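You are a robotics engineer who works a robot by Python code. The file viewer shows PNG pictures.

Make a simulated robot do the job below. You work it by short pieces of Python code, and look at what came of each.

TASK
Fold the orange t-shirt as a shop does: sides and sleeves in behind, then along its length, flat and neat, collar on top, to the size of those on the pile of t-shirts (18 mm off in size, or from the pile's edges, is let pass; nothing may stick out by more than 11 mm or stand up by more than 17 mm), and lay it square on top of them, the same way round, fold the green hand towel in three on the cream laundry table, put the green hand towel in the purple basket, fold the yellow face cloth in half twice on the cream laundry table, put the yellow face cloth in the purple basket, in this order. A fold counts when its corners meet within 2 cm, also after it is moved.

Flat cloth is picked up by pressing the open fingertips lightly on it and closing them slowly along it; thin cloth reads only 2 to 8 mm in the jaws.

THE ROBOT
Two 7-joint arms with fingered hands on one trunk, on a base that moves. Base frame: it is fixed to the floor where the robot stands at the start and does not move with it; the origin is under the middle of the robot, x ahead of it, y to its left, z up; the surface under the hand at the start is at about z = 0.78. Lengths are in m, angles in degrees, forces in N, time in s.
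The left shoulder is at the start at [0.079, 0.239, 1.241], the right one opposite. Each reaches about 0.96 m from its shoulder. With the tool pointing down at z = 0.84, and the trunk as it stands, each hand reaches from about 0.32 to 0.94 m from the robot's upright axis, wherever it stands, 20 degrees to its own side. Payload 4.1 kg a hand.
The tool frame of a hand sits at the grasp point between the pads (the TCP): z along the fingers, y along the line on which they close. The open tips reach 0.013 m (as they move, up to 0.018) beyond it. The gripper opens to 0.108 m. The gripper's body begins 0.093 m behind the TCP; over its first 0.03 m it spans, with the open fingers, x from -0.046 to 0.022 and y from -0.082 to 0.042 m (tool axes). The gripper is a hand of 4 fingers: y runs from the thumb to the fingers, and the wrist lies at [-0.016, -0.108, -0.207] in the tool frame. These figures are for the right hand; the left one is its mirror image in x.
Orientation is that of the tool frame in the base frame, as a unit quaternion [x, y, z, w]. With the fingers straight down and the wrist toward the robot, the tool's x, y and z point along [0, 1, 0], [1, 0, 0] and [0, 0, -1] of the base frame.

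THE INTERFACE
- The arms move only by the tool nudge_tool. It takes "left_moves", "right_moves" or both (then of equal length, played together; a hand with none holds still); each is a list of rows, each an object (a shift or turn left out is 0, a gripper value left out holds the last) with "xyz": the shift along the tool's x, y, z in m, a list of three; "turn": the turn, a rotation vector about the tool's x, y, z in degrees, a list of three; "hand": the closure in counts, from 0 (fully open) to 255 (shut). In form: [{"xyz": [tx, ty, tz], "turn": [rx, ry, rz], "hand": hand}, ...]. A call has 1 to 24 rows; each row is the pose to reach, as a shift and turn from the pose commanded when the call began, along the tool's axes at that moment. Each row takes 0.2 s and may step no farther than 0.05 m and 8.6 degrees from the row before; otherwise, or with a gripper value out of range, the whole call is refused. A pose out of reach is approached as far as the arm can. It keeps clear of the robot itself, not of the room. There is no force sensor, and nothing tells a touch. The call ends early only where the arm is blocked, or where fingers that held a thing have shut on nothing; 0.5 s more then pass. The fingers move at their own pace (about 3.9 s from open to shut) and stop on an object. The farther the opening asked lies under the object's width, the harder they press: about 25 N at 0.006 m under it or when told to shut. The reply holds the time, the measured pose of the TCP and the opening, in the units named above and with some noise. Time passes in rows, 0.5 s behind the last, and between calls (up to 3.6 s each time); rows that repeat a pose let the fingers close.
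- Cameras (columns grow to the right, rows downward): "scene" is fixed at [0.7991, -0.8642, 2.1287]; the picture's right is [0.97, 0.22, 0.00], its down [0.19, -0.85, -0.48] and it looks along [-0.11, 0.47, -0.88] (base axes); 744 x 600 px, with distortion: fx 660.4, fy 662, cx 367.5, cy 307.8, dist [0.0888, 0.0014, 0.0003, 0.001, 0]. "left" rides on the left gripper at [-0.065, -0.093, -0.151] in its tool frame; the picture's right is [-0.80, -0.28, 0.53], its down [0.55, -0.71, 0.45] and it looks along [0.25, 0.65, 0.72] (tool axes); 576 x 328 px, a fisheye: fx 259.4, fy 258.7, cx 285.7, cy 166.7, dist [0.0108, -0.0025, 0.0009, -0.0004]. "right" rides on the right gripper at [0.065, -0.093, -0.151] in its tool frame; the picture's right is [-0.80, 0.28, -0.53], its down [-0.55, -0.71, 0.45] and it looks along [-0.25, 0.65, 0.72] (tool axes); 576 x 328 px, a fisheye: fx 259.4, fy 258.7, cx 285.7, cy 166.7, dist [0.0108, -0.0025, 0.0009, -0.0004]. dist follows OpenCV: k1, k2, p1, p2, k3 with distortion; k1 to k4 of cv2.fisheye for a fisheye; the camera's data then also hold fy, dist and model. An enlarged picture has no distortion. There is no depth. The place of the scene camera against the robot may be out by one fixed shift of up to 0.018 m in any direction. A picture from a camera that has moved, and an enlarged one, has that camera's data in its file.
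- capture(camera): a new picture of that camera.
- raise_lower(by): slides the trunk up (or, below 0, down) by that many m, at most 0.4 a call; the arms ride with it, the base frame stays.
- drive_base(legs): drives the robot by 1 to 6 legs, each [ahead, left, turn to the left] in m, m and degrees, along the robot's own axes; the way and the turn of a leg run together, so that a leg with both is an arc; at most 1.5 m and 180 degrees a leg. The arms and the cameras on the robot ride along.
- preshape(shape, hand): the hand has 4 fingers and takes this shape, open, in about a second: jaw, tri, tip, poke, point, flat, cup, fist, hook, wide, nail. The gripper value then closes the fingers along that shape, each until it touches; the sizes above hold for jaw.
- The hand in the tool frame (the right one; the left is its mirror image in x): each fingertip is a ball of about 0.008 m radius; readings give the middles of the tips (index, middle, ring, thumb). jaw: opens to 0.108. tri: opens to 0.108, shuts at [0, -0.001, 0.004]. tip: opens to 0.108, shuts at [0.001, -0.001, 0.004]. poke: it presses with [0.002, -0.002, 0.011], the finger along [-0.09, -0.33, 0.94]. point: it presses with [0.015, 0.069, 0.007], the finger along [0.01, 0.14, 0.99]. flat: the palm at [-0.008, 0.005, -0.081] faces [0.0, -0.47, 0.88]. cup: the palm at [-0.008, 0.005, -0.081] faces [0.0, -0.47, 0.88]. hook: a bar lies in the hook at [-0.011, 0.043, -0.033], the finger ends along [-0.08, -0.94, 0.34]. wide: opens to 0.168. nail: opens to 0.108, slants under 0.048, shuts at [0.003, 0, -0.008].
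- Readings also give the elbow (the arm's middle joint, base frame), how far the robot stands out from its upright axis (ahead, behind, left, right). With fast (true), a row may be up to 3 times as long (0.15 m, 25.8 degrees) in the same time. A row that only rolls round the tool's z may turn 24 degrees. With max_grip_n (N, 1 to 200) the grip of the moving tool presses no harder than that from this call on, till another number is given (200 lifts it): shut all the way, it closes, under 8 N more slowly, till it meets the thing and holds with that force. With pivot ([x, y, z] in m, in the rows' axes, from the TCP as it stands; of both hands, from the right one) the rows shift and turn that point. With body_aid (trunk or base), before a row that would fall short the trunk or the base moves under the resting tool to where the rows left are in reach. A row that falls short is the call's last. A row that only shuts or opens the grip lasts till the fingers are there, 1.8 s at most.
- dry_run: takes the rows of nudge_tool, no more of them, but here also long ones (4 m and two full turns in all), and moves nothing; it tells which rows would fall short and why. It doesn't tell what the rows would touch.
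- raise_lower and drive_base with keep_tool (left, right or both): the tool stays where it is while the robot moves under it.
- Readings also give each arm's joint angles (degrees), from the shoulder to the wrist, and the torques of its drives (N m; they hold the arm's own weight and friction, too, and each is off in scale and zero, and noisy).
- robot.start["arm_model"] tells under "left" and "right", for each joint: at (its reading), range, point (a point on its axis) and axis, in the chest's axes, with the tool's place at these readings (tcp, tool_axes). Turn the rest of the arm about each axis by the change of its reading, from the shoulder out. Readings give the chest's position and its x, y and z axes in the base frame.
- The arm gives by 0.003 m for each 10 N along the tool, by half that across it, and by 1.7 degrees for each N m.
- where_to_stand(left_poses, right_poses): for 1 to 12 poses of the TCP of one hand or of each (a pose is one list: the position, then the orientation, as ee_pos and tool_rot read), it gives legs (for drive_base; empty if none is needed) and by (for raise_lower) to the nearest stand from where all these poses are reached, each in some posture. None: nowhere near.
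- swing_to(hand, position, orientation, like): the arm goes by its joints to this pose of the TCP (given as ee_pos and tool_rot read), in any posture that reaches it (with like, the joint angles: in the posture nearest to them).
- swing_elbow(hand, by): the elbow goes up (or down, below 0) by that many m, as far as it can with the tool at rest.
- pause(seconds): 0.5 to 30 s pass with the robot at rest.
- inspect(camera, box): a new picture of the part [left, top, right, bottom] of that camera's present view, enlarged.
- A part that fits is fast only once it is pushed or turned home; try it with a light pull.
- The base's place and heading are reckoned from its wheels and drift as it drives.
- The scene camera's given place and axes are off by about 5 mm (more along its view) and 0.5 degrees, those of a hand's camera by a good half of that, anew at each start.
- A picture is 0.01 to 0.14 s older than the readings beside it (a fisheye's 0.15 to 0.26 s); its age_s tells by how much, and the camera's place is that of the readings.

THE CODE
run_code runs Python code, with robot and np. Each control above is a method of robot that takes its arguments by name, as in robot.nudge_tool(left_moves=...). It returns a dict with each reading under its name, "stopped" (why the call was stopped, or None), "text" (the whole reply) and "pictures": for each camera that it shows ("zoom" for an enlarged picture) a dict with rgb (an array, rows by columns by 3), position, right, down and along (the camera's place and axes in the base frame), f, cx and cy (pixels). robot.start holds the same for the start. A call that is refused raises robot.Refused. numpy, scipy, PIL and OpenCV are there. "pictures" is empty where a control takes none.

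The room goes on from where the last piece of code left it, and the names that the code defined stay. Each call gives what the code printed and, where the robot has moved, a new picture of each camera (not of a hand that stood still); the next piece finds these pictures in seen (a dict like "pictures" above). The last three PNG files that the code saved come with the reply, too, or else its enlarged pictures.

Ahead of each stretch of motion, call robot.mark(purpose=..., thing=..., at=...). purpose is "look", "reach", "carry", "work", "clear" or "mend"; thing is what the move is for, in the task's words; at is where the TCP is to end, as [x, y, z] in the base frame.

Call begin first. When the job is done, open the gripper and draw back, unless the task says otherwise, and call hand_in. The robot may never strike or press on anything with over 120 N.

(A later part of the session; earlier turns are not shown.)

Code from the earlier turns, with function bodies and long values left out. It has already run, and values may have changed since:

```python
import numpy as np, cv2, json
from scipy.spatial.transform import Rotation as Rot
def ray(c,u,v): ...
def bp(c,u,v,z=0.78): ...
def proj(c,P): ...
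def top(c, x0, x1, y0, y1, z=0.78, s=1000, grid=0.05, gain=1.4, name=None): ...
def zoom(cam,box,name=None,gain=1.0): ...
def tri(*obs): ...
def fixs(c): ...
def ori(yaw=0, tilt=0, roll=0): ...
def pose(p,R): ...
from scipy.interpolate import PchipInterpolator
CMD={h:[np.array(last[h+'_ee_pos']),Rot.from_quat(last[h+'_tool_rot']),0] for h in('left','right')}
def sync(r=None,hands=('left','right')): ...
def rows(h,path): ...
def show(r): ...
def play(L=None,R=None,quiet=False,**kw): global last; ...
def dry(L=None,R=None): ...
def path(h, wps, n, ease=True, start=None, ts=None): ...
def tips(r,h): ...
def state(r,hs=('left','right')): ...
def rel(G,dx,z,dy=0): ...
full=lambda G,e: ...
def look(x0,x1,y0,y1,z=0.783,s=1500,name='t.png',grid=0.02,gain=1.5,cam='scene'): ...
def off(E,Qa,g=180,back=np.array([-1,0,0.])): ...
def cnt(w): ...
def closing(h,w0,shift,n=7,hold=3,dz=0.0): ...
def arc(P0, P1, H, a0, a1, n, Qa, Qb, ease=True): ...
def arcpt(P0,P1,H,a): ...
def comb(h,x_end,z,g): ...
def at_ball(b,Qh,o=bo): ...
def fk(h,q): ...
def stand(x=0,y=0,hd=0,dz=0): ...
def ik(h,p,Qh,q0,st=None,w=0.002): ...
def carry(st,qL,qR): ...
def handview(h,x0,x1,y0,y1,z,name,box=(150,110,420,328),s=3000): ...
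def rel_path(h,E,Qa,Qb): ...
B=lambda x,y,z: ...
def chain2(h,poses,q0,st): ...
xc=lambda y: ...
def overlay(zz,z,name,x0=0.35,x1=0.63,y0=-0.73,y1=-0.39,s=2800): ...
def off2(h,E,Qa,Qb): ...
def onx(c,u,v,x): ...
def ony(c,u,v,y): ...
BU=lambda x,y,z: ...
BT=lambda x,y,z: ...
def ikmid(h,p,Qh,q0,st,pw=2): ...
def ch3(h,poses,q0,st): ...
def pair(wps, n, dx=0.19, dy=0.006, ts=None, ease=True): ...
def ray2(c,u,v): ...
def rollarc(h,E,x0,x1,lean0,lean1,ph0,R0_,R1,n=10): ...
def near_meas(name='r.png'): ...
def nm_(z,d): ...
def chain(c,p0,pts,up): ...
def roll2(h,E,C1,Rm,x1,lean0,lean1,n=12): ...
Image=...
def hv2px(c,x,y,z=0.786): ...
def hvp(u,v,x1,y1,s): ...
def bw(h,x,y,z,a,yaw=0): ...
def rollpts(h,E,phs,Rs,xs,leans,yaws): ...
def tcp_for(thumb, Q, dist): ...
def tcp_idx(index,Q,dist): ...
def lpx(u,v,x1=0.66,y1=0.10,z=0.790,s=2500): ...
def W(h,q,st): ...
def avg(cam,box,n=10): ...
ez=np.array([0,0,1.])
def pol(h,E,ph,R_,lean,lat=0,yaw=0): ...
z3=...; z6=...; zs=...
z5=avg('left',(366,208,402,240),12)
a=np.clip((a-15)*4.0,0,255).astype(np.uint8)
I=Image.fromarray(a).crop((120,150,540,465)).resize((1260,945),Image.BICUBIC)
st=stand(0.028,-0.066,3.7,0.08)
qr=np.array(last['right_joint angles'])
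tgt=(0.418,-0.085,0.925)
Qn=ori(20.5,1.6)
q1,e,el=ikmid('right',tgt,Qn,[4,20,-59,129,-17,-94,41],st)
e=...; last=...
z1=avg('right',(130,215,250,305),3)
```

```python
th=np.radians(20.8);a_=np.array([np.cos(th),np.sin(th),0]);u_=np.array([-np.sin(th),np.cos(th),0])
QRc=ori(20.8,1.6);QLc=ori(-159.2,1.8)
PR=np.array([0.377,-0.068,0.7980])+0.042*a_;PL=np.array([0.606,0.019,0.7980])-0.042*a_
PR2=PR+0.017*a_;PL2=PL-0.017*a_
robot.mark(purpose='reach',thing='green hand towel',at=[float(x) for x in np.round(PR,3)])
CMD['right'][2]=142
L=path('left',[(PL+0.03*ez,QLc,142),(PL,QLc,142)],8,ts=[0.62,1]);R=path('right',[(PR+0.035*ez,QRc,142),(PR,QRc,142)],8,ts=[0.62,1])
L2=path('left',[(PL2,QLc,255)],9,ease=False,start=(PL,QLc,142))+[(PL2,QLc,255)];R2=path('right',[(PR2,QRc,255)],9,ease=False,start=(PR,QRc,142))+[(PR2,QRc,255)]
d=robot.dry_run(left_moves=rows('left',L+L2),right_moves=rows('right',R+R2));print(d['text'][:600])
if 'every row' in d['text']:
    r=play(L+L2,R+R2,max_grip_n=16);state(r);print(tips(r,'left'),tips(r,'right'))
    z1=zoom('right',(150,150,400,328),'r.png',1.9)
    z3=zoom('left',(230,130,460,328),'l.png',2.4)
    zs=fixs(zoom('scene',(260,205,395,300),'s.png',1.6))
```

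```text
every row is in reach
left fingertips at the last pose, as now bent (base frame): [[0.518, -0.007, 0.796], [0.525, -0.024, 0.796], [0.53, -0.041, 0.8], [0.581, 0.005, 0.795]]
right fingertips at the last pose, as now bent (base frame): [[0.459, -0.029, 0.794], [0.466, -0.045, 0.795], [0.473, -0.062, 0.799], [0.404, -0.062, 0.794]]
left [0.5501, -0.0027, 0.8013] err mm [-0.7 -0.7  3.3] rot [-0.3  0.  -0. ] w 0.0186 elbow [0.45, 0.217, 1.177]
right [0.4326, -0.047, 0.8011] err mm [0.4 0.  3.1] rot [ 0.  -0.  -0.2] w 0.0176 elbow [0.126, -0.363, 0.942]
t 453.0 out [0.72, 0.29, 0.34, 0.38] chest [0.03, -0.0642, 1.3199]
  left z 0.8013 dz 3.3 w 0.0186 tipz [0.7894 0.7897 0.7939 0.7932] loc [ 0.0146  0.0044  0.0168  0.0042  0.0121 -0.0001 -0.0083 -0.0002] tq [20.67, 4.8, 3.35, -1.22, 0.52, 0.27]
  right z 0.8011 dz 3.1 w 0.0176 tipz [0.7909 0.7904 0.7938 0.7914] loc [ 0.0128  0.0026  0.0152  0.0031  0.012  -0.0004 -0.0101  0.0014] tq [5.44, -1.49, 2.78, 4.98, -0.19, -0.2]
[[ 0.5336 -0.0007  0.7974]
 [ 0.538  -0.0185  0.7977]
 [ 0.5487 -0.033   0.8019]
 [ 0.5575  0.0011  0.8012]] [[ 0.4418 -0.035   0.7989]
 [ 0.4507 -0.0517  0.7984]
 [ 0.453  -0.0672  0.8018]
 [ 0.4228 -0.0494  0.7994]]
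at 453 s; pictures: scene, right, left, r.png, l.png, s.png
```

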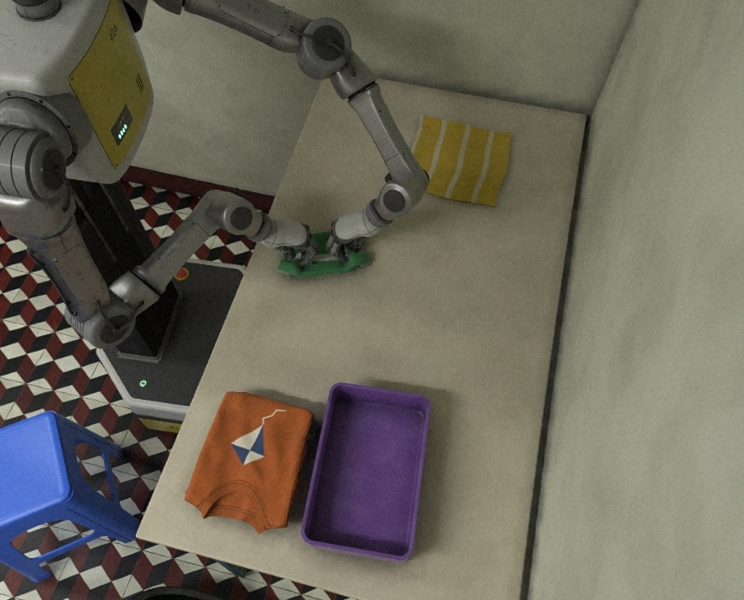

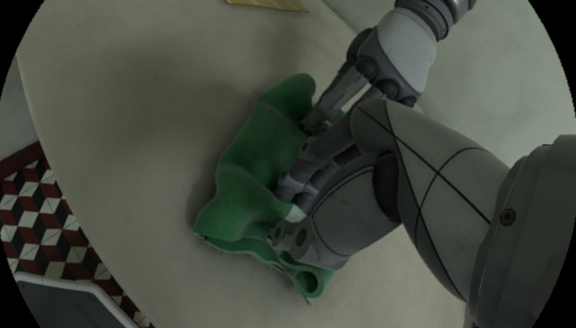

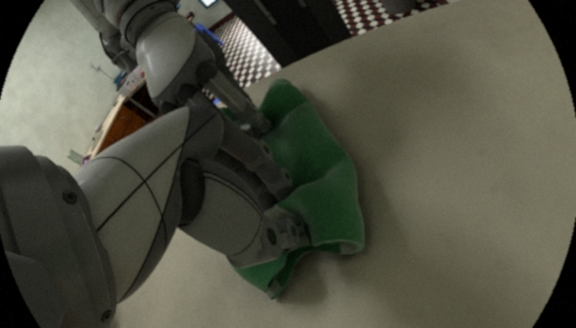

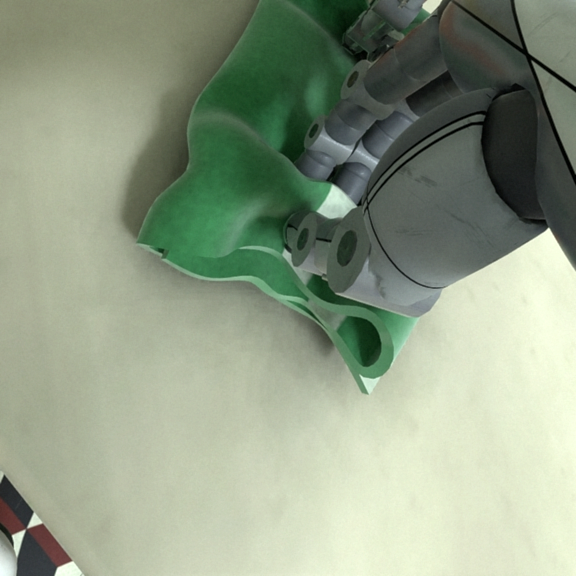

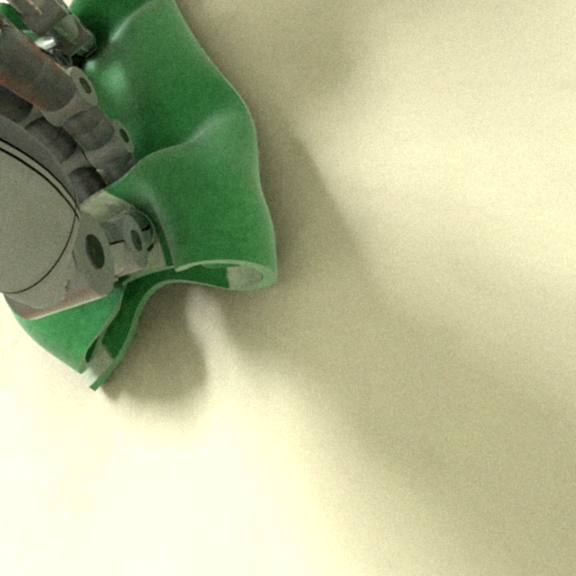

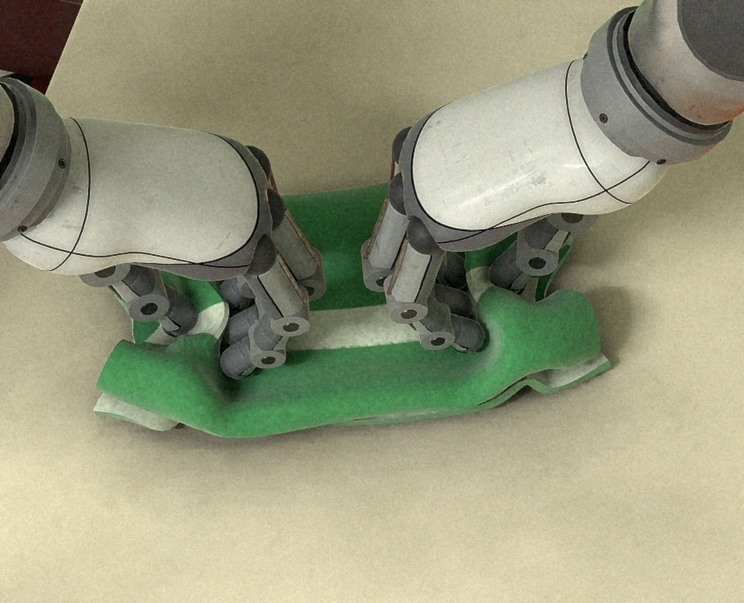

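```python
robot.mark(purpose='carry',thing='green hand towel',at=[0.432,-0.047,0.826])
L=path('left',[(PL2+0.028*ez,QLc,None)],4);R=path('right',[(PR2+0.028*ez,QRc,None)],4)
r=play(L,R);state(r)
z1=zoom('right',(150,150,400,328),'r.png',1.9)
z3=zoom('left',(230,130,460,328),'l.png',2.4)
zs=fixs(zoom('scene',(260,205,395,300),'s.png',1.6))
```

```text
left [0.5497, -0.003, 0.8267] err mm [-1.1 -1.   0.7] rot [-0.1  0.1 -0.1] w 0.0128 elbow [0.456, 0.23, 1.196]
right [0.4327, -0.0474, 0.8255] err mm [ 0.5 -0.4 -0.5] rot [-0.1 -0.1 -0.2] w 0.0134 elbow [0.133, -0.361, 0.942]
t 455.0 out [0.72, 0.29, 0.35, 0.38] chest [0.0317, -0.0642, 1.3201]
  left z 0.8267 dz 0.7 w 0.0128 tipz [0.8148 0.8143 0.8185 0.8177] loc [ 0.0146  0.0044  0.0151  0.0049  0.0107  0.0006 -0.0081  0.0007] tq [26.42, 6.21, 6.07, -1.67, 1.39, 0.74]
  right z 0.8255 dz -0.5 w 0.0134 tipz [0.8132 0.8146 0.8168 0.8146] loc [ 0.013   0.0047  0.0139  0.0033  0.0096  0.001  -0.0098  0.0026] tq [7.21, -3.66, 2.47, 8.08, -0.71, 0.67]
at 455 s; pictures: scene, right, left, r.png, l.png, s.png
```

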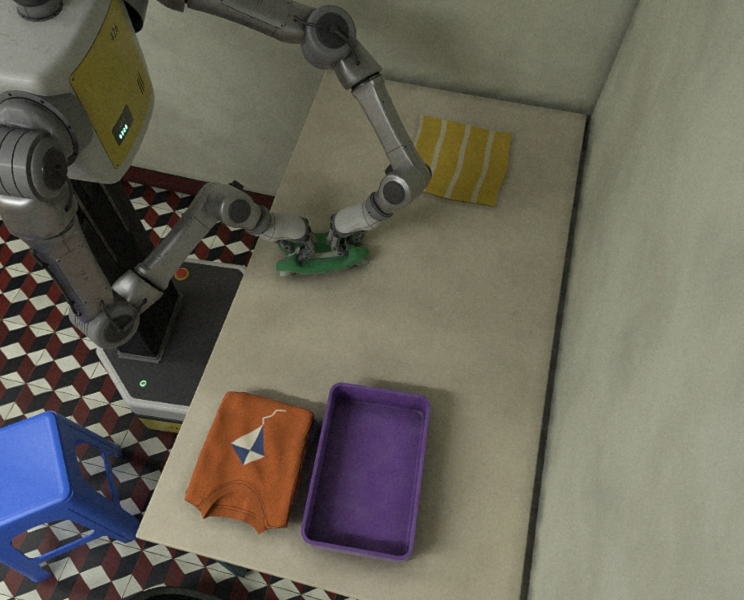

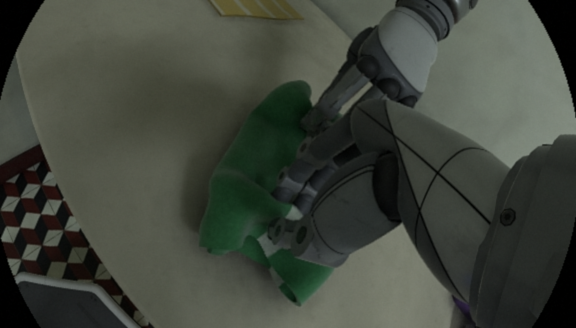

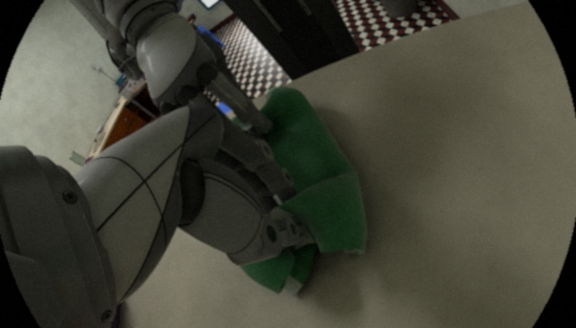

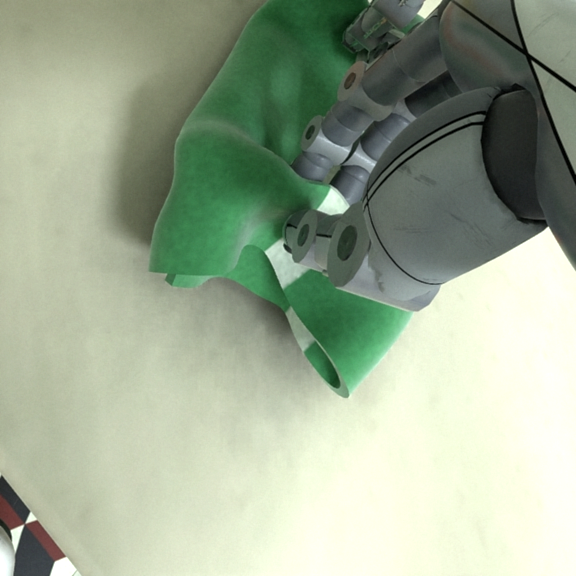

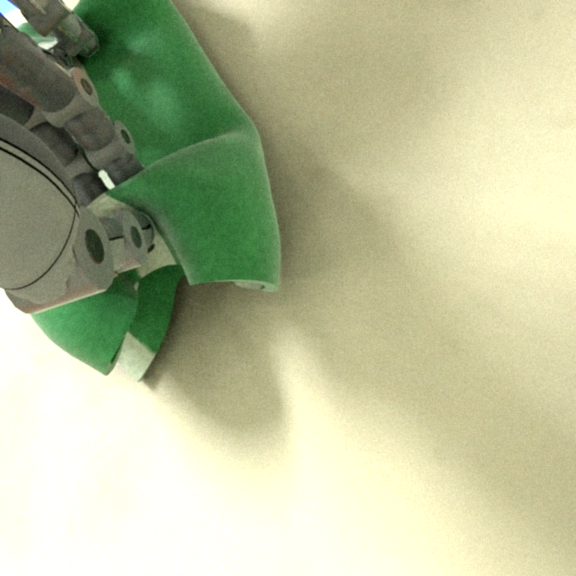

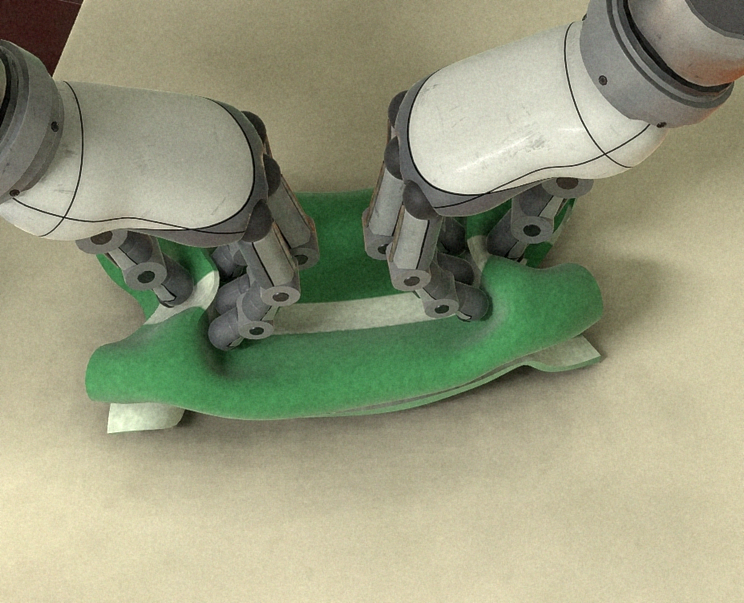

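```python
robot.mark(purpose='carry',thing='green hand towel',at=[0.432,-0.047,0.875])
L=path('left',[(PL2+0.075*ez,QLc,None)],5);R=path('right',[(PR2+0.075*ez,QRc,None)],5)
r=play(L,R);state(r)
z1=zoom('right',(150,150,400,328),'r.png',1.9)
z3=zoom('left',(230,130,460,328),'l.png',2.4)
zs=fixs(zoom('scene',(260,195,395,300),'s.png',1.6));print(r['left_joint angles'],r['right_joint angles'])
```

```text
left [0.5501, -0.0034, 0.8735] err mm [-0.7 -1.4  0.5] rot [-0.1  0.1 -0.1] w 0.0115 elbow [0.464, 0.248, 1.227]
right [0.4327, -0.047, 0.8729] err mm [ 0.5  0.  -0.1] rot [-0.   0.  -0.2] w 0.0134 elbow [0.144, -0.348, 0.941]
t 456.6 out [0.72, 0.29, 0.37, 0.37] chest [0.0318, -0.064, 1.3201]
  left z 0.8735 dz 0.5 w 0.0115 tipz [0.8616 0.8621 0.8667 0.8645] loc [ 0.0141  0.0044  0.0139  0.0039  0.0102 -0.0008 -0.0081  0.0007] tq [25.99, 6.86, 6.63, -1.74, 1.43, 0.72]
  right z 0.8729 dz -0.1 w 0.0134 tipz [0.8605 0.862  0.8642 0.862 ] loc [ 0.013   0.0047  0.0139  0.0033  0.0096  0.001  -0.0098  0.0026] tq [7.11, -3.3, 2.35, 7.72, -0.71, 0.59]
[73.1, 23.9, -101.3, 57.9, -50.0, 77.5, 51.0] [1.6, 11.8, -56.8, 124.3, -17.7, -85.7, 39.5]
at 457 s; pictures: scene, right, left, r.png, l.png, s.png
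```

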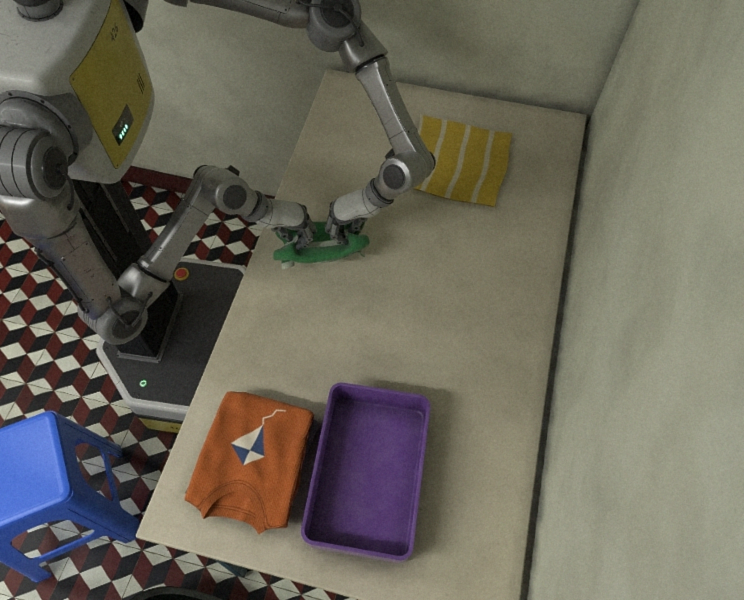

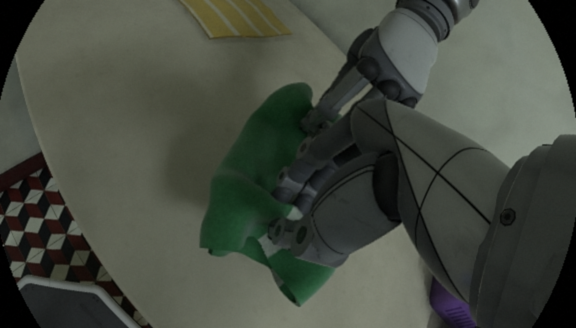

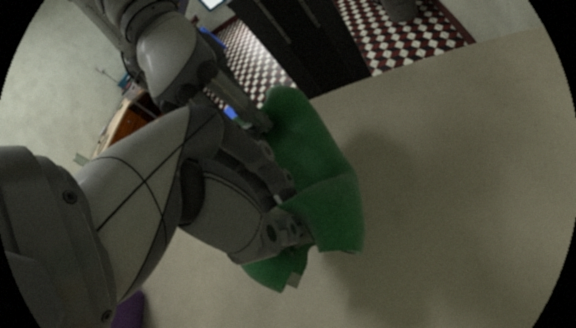

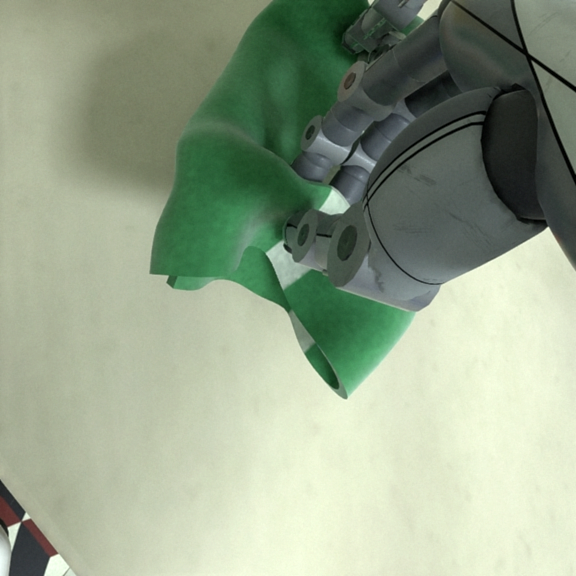

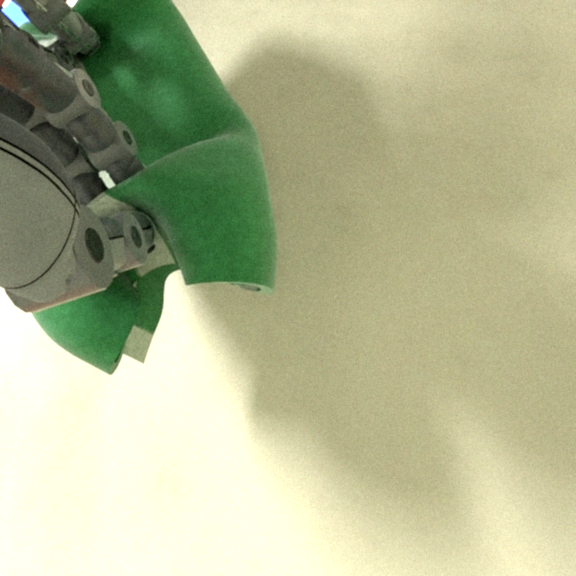

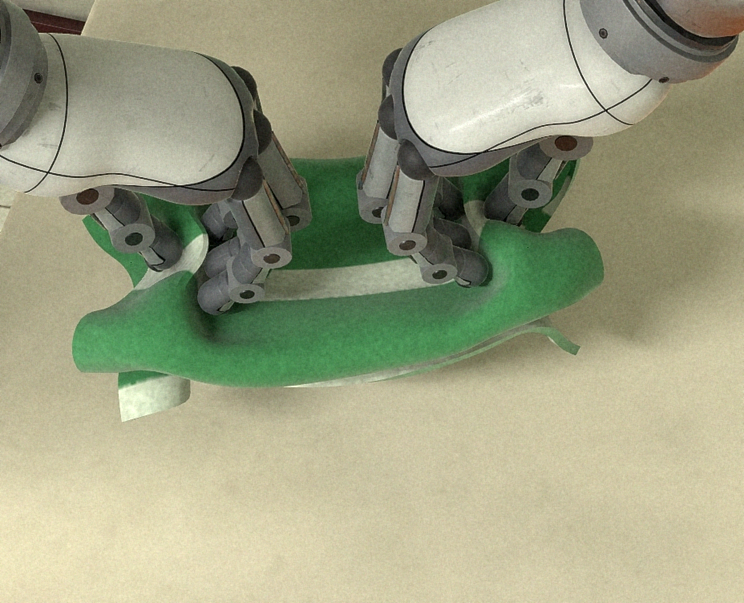

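```python
S=(0.145,-0.215,3.7,0.08);st=stand(*S)
C=np.array([0.718,-0.525,0]);a93=np.array([np.cos(np.radians(92)),np.sin(np.radians(92)),0])
ch3('right',[((0.55,-0.2,0.9),ori(21,1.6)),((0.62,-0.4,0.95),ori(60,1.6)),(C-0.0625*a93+0.94*ez,ori(92,1.6)),(C-0.0625*a93+0.81*ez,ori(92,1.6))],last['right_joint angles'],st)
ch3('left',[((0.667,-0.15,0.9),ori(-159,1.8)),((0.68,-0.29,0.95),ori(-120,1.8)),(C+0.0625*a93+0.94*ez,ori(-88,1.8)),(C+0.0625*a93+0.81*ez,ori(-88,1.8))],last['left_joint angles'],st)
print({k:last[k] for k in last if 'base' in k})
```

```text
r [ 0.55 -0.2   0.9 ] [  8.  15. -59. 128. -14. -92.  44.] e0.0 [ 0.3  -0.51  0.95]
   r [ 0.62 -0.4   0.95] [ 30.  74. -61. 136.  47. -41.  19.] e0.0 [ 0.39 -0.79  1.22]
   r [ 0.72 -0.59  0.94] [ 31.  69. -35.  93. 110. -72. -72.] e0.0 [ 0.41 -0.77  1.21]
   r [ 0.72 -0.59  0.81] [ 27.  56. -35.  78. 102. -70. -83.] e0.0 [ 0.42 -0.73  1.13]
   l [ 0.67 -0.15  0.9 ] [ 72.  26. -94.  60. -55.  81.  55.] e0.0 [0.58 0.11 1.23]
   l [ 0.68 -0.29  0.95] [ 74.  22. -87.  66. -56.  58.  97.] e0.0 [0.59 0.08 1.23]
   l [ 0.72 -0.46  0.94] [ 80.   1. -92.  47. -59.  38. 131.] e0.0 [ 0.58 -0.06  1.23]
   l [ 0.72 -0.46  0.81] [ 66. -12. -96.  21. -48.  38. 106.] e0.0 [ 0.52 -0.12  1.14]
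{}
at 457 s; pictures: none, as the robot has not moved
```

```python
robot.mark(purpose='carry',thing='green hand towel',at=[0.55,-0.26,0.873])
r=robot.drive_base(legs=[[0.108,-0.150,-10.0]]);last=r;sync(r);show(r);print(r['text'][:1500])
```

```text
left [0.6571, -0.2479, 0.8737] err mm [0. 0. 0.] rot [0. 0. 0.] w 0.0122 elbow [0.617, 0.014, 1.227]
right [0.5336, -0.271, 0.8728] err mm [0. 0. 0.] rot [0. 0. 0.] w 0.0106 elbow [0.197, -0.517, 0.941]
t 458.8 out [0.72, 0.29, 0.37, 0.37] chest [0.1363, -0.2169, 1.3201]
clock: 458.8
left_ee_pos: [0.6571, -0.2479, 0.8737]
left_tool_rot: [0.769, -0.639, -0.01, 0.013]
left_grip_width: 0.0122
left_shape: jaw
left_fingertips: [[-0.0078, 0.0141, 0.0044], [0.0104, 0.0139, 0.0039], [0.0277, 0.0089, -0.0004], [-0.0006, -0.0073, 0.0008]]
left_joint angles: [73.1, 24.0, -101.3, 58.0, -50.0, 77.5, 51.0]
left_joint torques: [26.51, 7.49, 6.76, -1.35, 1.31, 0.56, -0.07]
left_elbow: [0.617, 0.014, 1.227]
right_ee_pos: [0.5336, -0.271, 0.8728]
right_tool_rot: [0.639, 0.769, 0.01, 0.01]
right_grip_width: 0.0106
right_shape: jaw
right_fingertips: [[0.0087, 0.013, 0.0047], [-0.01, 0.0124, 0.0026], [-0.0274, 0.0072, 0.0009], [0.0008, -0.0089, 0.0018]]
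right_joint angles: [1.5, 11.8, -56.9, 124.3, -17.8, -85.7, 39.5]
right_joint torques: [7.55, -3.67, 2.41, 7.76, -0.7, 0.7, 0.08]
right_elbow: [0.197, -0.517, 0.941]
trunk travel left (down, up): [-0.827, 0.113]
robot x, y, heading: [0.129, -0.2176, -6.3]
stands out: [0.72, 0.29, 0.37, 0.37]
chest position: [0.1363, -0.2169, 1.3201]
chest axes: [[0.9939, -0.1104, -0.0033], [0.1104, 0.9939, -0.0003], [0.0033, -0.0001, 1.0]]
at 459 s; pictures: scene, right, left
```

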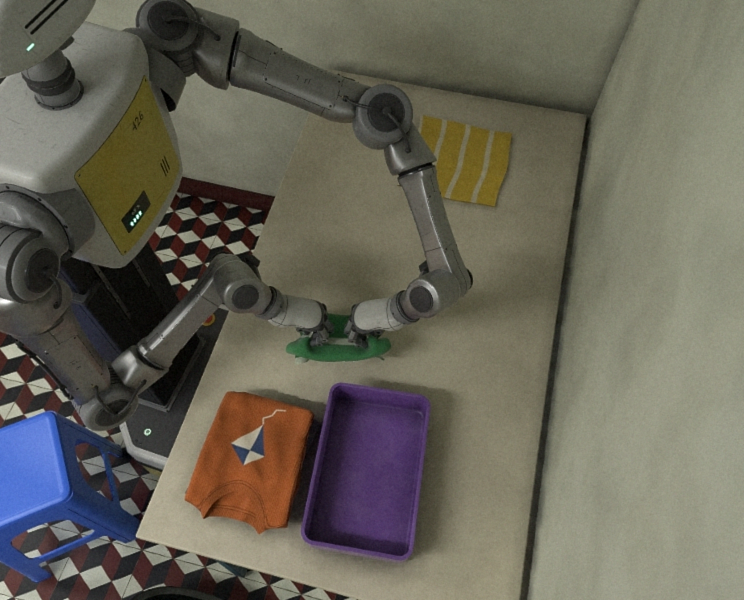

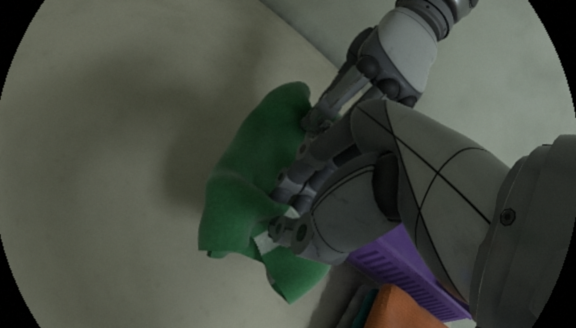

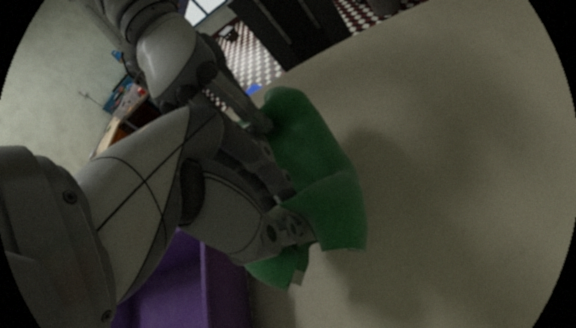

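```python
def pair2(c1,yaw1,via,n,ts):
    # rigid motion of both hands; via: list of (centre,yaw)
    c0=(CMD['left'][0]+CMD['right'][0])/2;d=CMD['left'][0]-CMD['right'][0];y0=np.degrees(np.arctan2(d[1],d[0]))
    Cs=np.array([c0]+[v[0] for v in via]+[c1],float);Y=np.array([y0]+[v[1] for v in via]+[yaw1]);t=np.r_[0,ts]
    u=np.arange(1,n+1)/n;u=0.5*u+0.5*(3*u**2-2*u**3)
    cc=PchipInterpolator(t,Cs)(u);yy=PchipInterpolator(t,Y)(u);out={}
    for h in('left','right'):
        out[h]=[(cc[i]+Rot.from_euler('z',yy[i]-y0,degrees=True).apply(CMD[h][0]-c0),Rot.from_euler('z',yy[i]-y0,degrees=True)*CMD[h][1],None) for i in range(n)]
    return out['left'],out['right']
L,R=pair2((0.728,-0.525,0.935),92,[((0.625,-0.285,0.93),24),((0.69,-0.41,0.945),60)],18,[0.22,0.6,1])
st=stand(0.129,-0.2176,-6.3,0.08);q=np.array(last['right_joint angles'])
for p,Q,_ in R[1::3]+R[-1:]:
    q,e,el=ik('right',p,Q,q,st);print(np.round(p,2),np.round(q),round(e,2),np.round(el,2))
d=robot.dry_run(left_moves=rows('left',L),right_moves=rows('right',R));print(d['text'][:600])
```

```text
[ 0.54 -0.28  0.9 ] [  6.  13. -54. 127. -11. -89.  36.] 0.0 [ 0.22 -0.53  0.94]
[ 0.57 -0.31  0.93] [ 12.  19. -47. 132.   6. -89.  27.] 0.0 [ 0.26 -0.58  0.96]
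[ 0.62 -0.39  0.94] [ 17.  33. -34. 129.  37. -79.   7.] 0.0 [ 0.29 -0.66  1.01]
[ 0.67 -0.48  0.94] [ 23.  40. -23. 115.  67. -78. -25.] 0.0 [ 0.32 -0.71  1.06]
[ 0.7  -0.54  0.94] [ 31.  42. -20.  97.  82. -85. -51.] 0.0 [ 0.36 -0.71  1.09]
[ 0.73 -0.58  0.94] [ 37.  41. -21.  82.  88. -92. -69.] 0.0 [ 0.4  -0.71  1.11]
[ 0.73 -0.59  0.93] [ 39.  41. -21.  78.  88. -94. -73.] 0.0 [ 0.41 -0.7   1.12]
every row is in reach
left fingertips at the last pose, as now bent (base frame): [[0.719, -0.477, 0.932], [0.737, -0.476, 0.932], [0.754, -0.47, 0.936], [0.725, -0.455, 0.934]]
right fingertips at the last pose, as now bent (base frame): [[0.721, -0.576, 0.93], [0.74, -0.577, 0.931], [0.757, -0.58, 0.933], [0.73, -0.598, 0.933]]
at 459 s; pictures: scene
```

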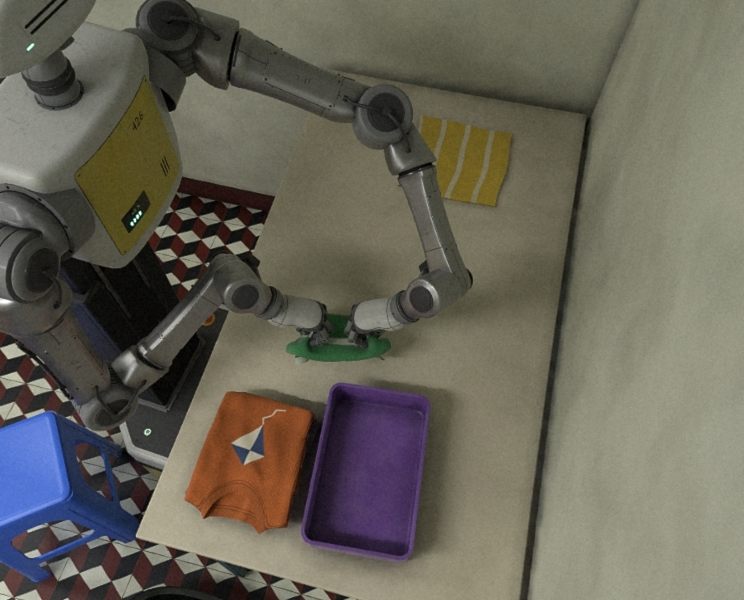

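```python
robot.mark(purpose='carry',thing='green hand towel',at=[0.73,-0.587,0.935])
r=play(L,R);state(r);print(r['left_joint angles'],r['right_joint angles'])
z1=zoom('right',(60,20,500,328),'r.png',1.9)
z3=zoom('left',(150,20,540,328),'l.png',2.4)
zs=fixs(zoom('scene',(280,360,460,580),'s.png',1.6))
```

```text
left [0.726, -0.4635, 0.9351] err mm [ 0.2 -1.3 -0.3] rot [-0.1  0.1 -0.2] w 0.0026 elbow [0.622, -0.06, 1.274]
right [0.7306, -0.5884, 0.9336] err mm [ 0.4 -0.6 -1. ] rot [ 0.2  0.  -0. ] w 0.0042 elbow [0.401, -0.726, 1.144]
t 463.1 out [0.72, 0.29, 0.3, 0.56] chest [0.138, -0.2194, 1.3201]
  left z 0.9351 dz -0.3 w 0.0026 tipz [0.9224 0.9225 0.9262 0.9237] loc [ 0.0108  0.0051  0.0123  0.005   0.0046  0.001  -0.0086  0.0031] tq [26.23, 8.18, 7.88, -2.62, 1.09, -0.38]
  right z 0.9336 dz -1.0 w 0.0042 tipz [0.9217 0.9215 0.926  0.9239] loc [ 0.0101  0.0042  0.0097  0.0044  0.0035 -0.0002 -0.0062  0.0015] tq [25.98, 14.26, 10.58, 4.34, 0.15, 0.14]
[83.1, 15.5, -104.8, 59.3, -44.7, 26.5, 129.1] [39.9, 46.5, -28.6, 80.8, 94.6, -87.3, -72.3]
at 464 s; pictures: scene, right, left, r.png, l.png, s.png
```

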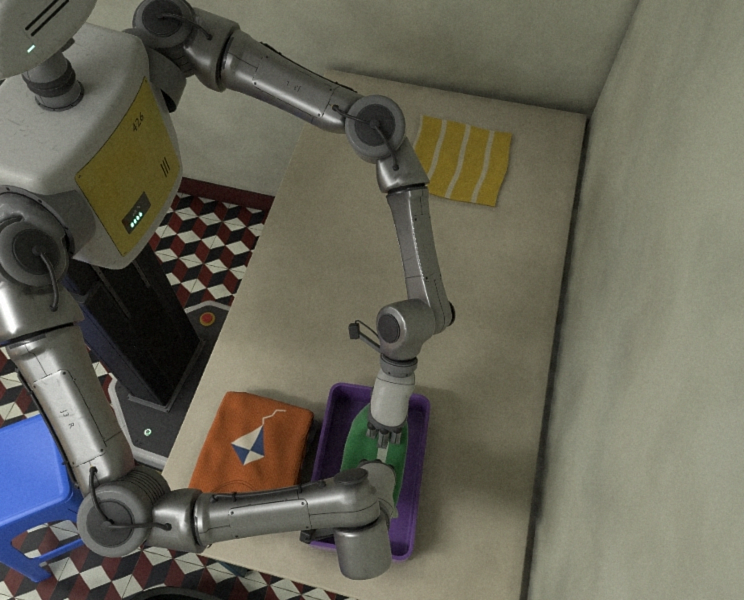

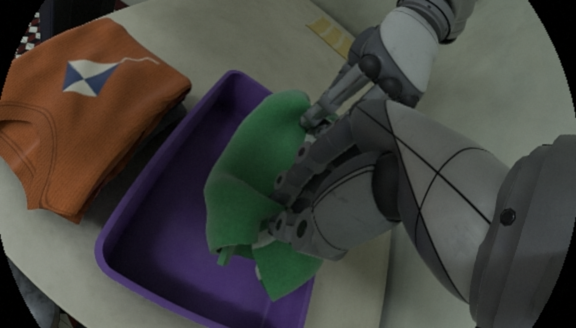

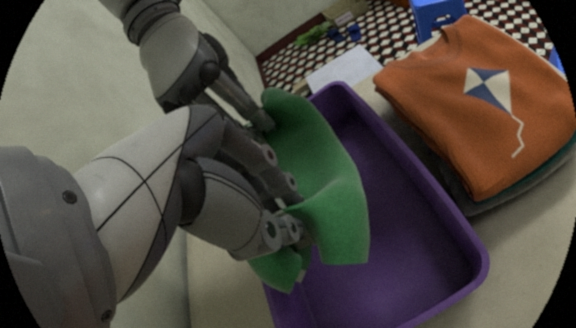

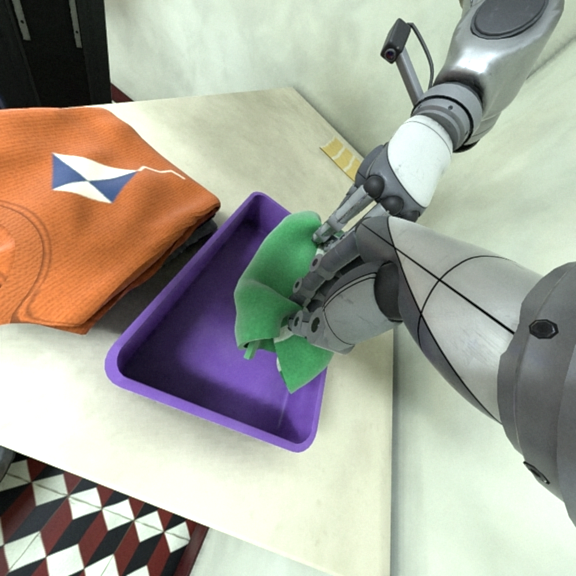

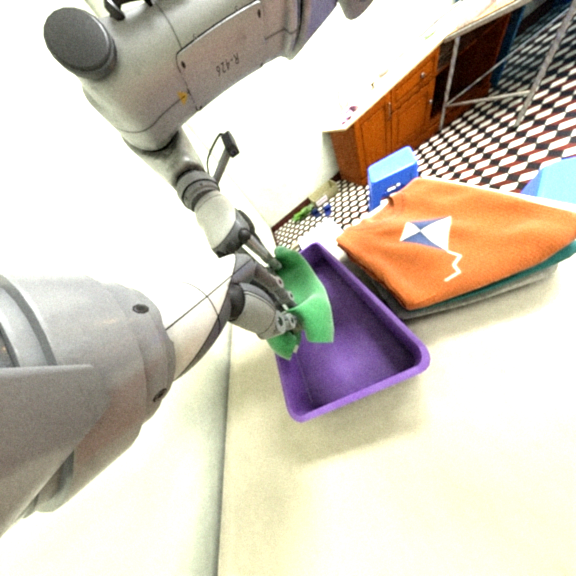

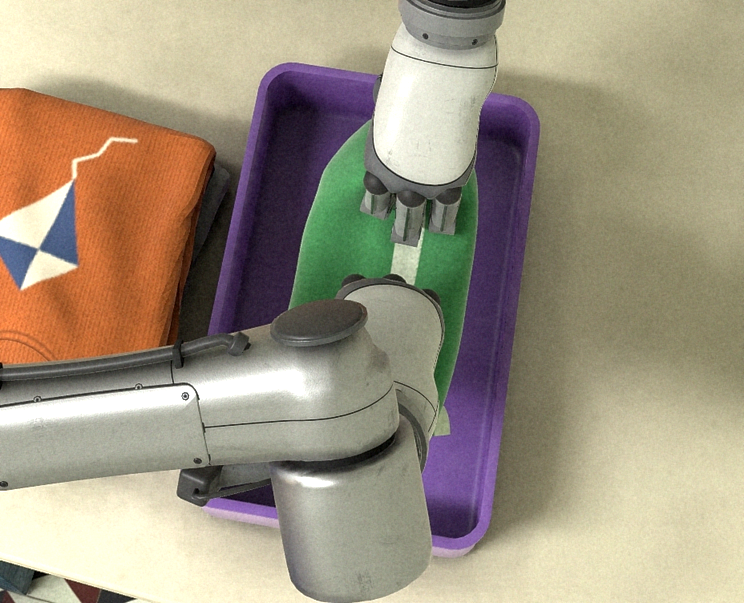

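```python
print('-x-y',tri((z1,106,372),(z3,318,243)),'-x+y',tri((z1,256,192),(z3,430,358)))
nm_(z1,dict(a=(106,372,0.854),b=(309,450,0.854),c=(256,192,0.854),e1=(160,283,0.854),e2=(205,422,0.854),e3=(322,400,0.854)))
nm_(z3,dict(c=(430,358,0.854),d=(295,420,0.854),a=(318,243,0.854),e1=(380,303,0.854),e4=(365,400,0.854),e3=(281,380,0.854)))
z2=zoom('right',(195,170,330,310),'r.png',2.0);z4=zoom('left',(240,170,380,310),'l.png',2.6)
```

```text
-x-y (array([ 0.6276, -0.6744,  0.8434]), array([0.0005, 0.0005])) -x+y (array([ 0.6093, -0.3733,  0.8537]), array([0.0017, 0.0017]))
a [ 0.63  -0.675  0.854] [ 0.631 -0.675  0.858]
b [ 0.825 -0.664  0.854] [ 0.822 -0.664  0.858]
c [ 0.608 -0.373  0.854] [ 0.609 -0.379  0.858]
e1 [ 0.609 -0.595  0.854] [ 0.61  -0.596  0.858]
e2 [ 0.716 -0.678  0.854] [ 0.715 -0.678  0.858]
e3 [ 0.828 -0.616  0.854] [ 0.825 -0.617  0.858]
c [ 0.611 -0.373  0.854] [ 0.612 -0.373  0.858]
d [ 0.801 -0.358  0.854] [ 0.799 -0.358  0.858]
a [ 0.628 -0.661  0.854] [ 0.629 -0.656  0.858]
e1 [ 0.612 -0.453  0.854] [ 0.613 -0.451  0.858]
e4 [ 0.698 -0.356  0.854] [ 0.697 -0.356  0.858]
e3 [ 0.813 -0.41   0.854] [ 0.81  -0.41   0.858]
at 464 s; pictures: r.png, l.png
```

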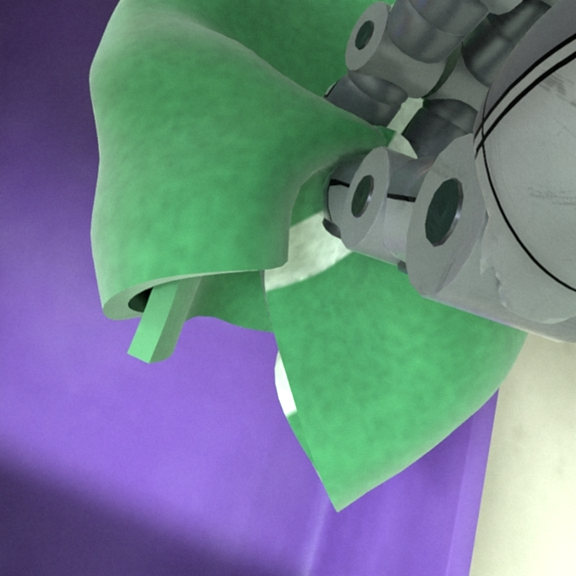

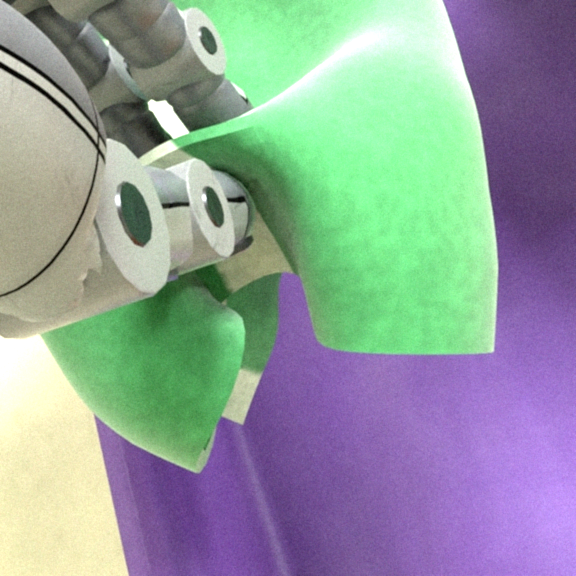

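```python
robot.mark(purpose='carry',thing='green hand towel',at=[0.711,-0.581,0.808])
L,R=pair2((0.709,-0.518,0.8085),92.5,[((0.731,-0.520,0.875),92.5),((0.730,-0.519,0.846),92.5),((0.716,-0.518,0.820),92.5)],12,[0.35,0.55,0.82,1])
d=robot.dry_run(left_moves=rows('left',L),right_moves=rows('right',R));print(d['text'][:100])
if 'every row' in d['text']:
    r=play(L,R);state(r);print(r['left_joint angles'],r['right_joint angles'])
    z2=zoom('right',(170,140,380,328),'r.png',2.4);z4=zoom('left',(220,140,430,328),'l.png',3.0)
    zs=fixs(zoom('scene',(290,370,440,570),'s.png',1.8))
```

```text
every row is in reach
left fingertips at the last pose, as now bent (base frame): [[0.697, -0.467, 0
left [0.7068, -0.4565, 0.8108] err mm [ 0.5 -1.3  1.9] rot [-0.2  0.1  0.1] w 0.0022 elbow [0.588, -0.073, 1.175]
right [0.7125, -0.5815, 0.8087] err mm [ 0.8 -0.7  0.7] rot [ 0.3 -0.1 -0.2] w 0.0038 elbow [0.394, -0.692, 1.095]
t 466.6 out [0.7, 0.29, 0.31, 0.53] chest [0.1369, -0.2189, 1.3202]
  left z 0.8108 dz 1.9 w 0.0022 tipz [0.7981 0.7982 0.8019 0.7994] loc [ 0.0108  0.0051  0.0123  0.005   0.0046  0.001  -0.0086  0.0031] tq [23.0, 4.16, 4.89, -1.89, 0.69, 0.1]
  right z 0.8087 dz 0.7 w 0.0038 tipz [0.7956 0.7967 0.8011 0.799 ] loc [ 0.0105  0.0054  0.0097  0.0044  0.0035 -0.0002 -0.0064  0.0015] tq [20.81, 11.63, 7.34, 3.37, 0.05, -0.59]
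[69.3, 8.6, -104.4, 47.4, -44.1, 23.6, 117.8] [35.2, 39.2, -31.9, 69.4, 89.3, -80.6, -84.3]
at 467 s; pictures: scene, right, left, r.png, l.png, s.png
```

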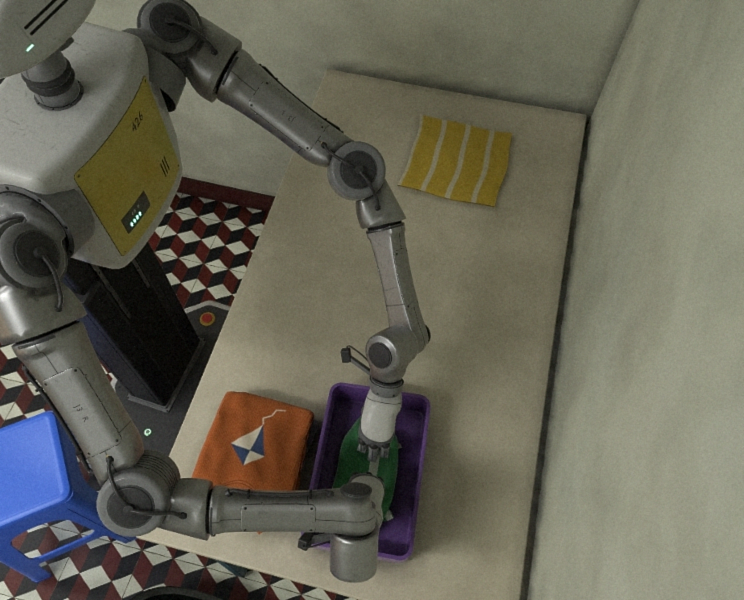

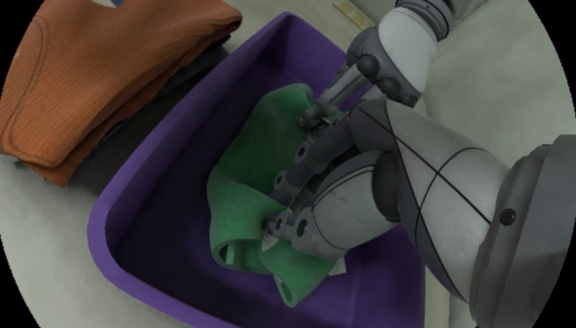

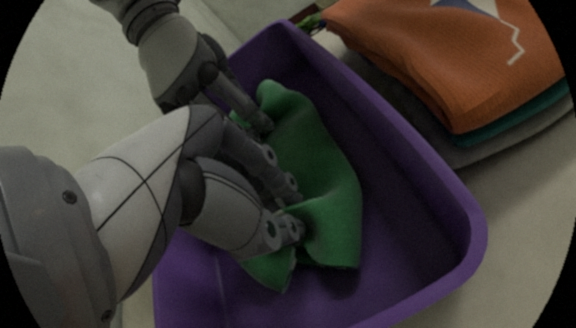

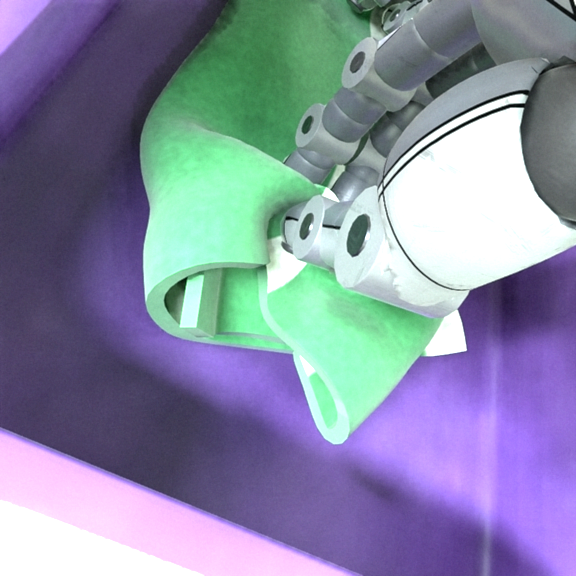

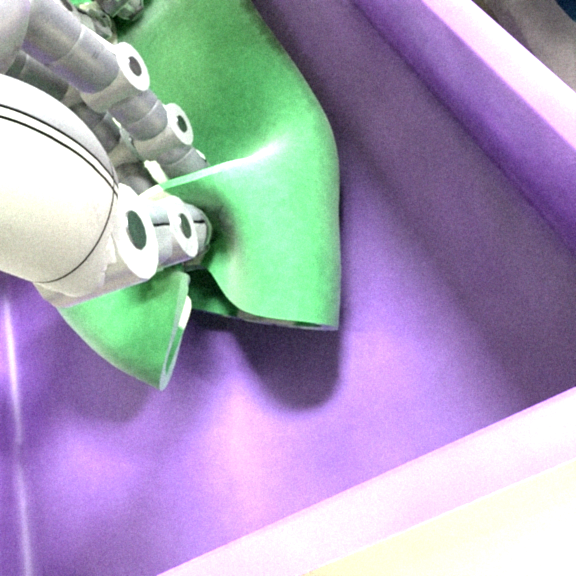

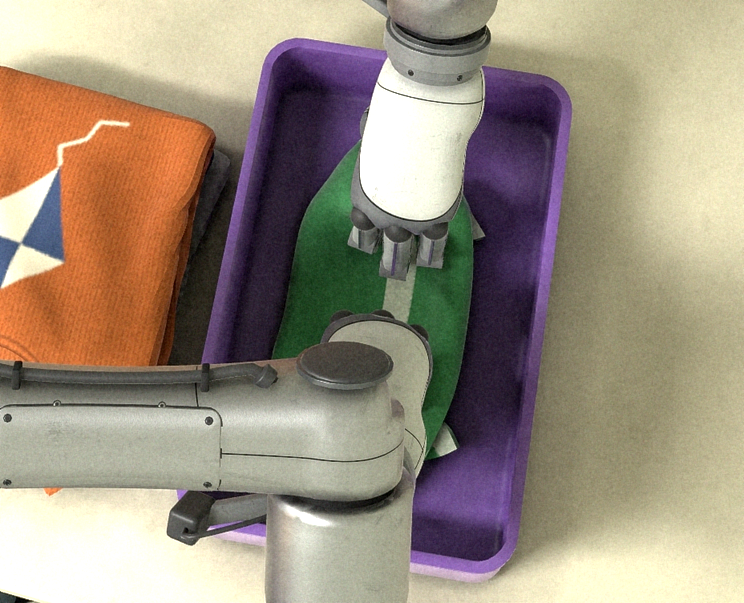

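```python
robot.mark(purpose='clear',thing='green hand towel',at=[0.712,-0.615,0.90])
ab=np.array([np.cos(np.radians(92.5)),np.sin(np.radians(92.5)),0]);out={}
for h,sg in(('left',1),('right',-1)):
    P,Q,_=CMD[h];P=P.copy();P3=P+sg*0.021*ab+0.002*ez
    out[h]=path(h,[(P3,Q,142)],8,ease=False)+[(P3+0.004*ez,Q,142)]
    out[h]+=path(h,[(P3+0.035*ez,Q,None),(P3+0.095*ez+sg*0.018*ab,Q,None)],6,start=(out[h][-1][0],Q,142),ts=[0.4,1])
d=robot.dry_run(left_moves=rows('left',out['left']),right_moves=rows('right',out['right']));print(d['text'][:100])
r=play(out['left'],out['right']);state(r)
z2=zoom('right',(150,130,380,328),'r.png',2.2);z4=zoom('left',(230,130,450,328),'l.png',2.8)
zs=fixs(zoom('scene',(290,370,440,570),'s.png',1.8))
```

```text
every row is in reach
left fingertips at the last pose, as now bent (base frame): [[0.695, -0.428, 0
left [0.7051, -0.4171, 0.9058] err mm [ 0.5 -0.8 -0.1] rot [-0.1  0.1  0.1] w 0.0454 elbow [0.626, -0.02, 1.274]
right [0.7136, -0.621, 0.904] err mm [ 0.2 -1.3 -1. ] rot [ 0.3  0.  -0.2] w 0.0477 elbow [0.386, -0.731, 1.134]
t 470.1 out [0.7, 0.29, 0.33, 0.57] chest [0.1377, -0.2194, 1.32]
  left z 0.9058 dz -0.1 w 0.0454 tipz [0.8946 0.8938 0.8987 0.894 ] loc [ 0.03    0.0042  0.0314  0.0051  0.0318  0.0002 -0.0315  0.0027] tq [25.79, 6.95, 8.05, -2.44, 1.07, -0.36]
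  right z 0.904 dz -1.0 w 0.0477 tipz [0.8934 0.893  0.8975 0.8919] loc [ 0.0321  0.0037  0.0313  0.0041  0.032  -0.0003 -0.0312  0.003 ] tq [26.18, 13.66, 10.02, 3.96, 0.25, -0.13]
at 470 s; pictures: scene, right, left, r.png, l.png, s.png
```

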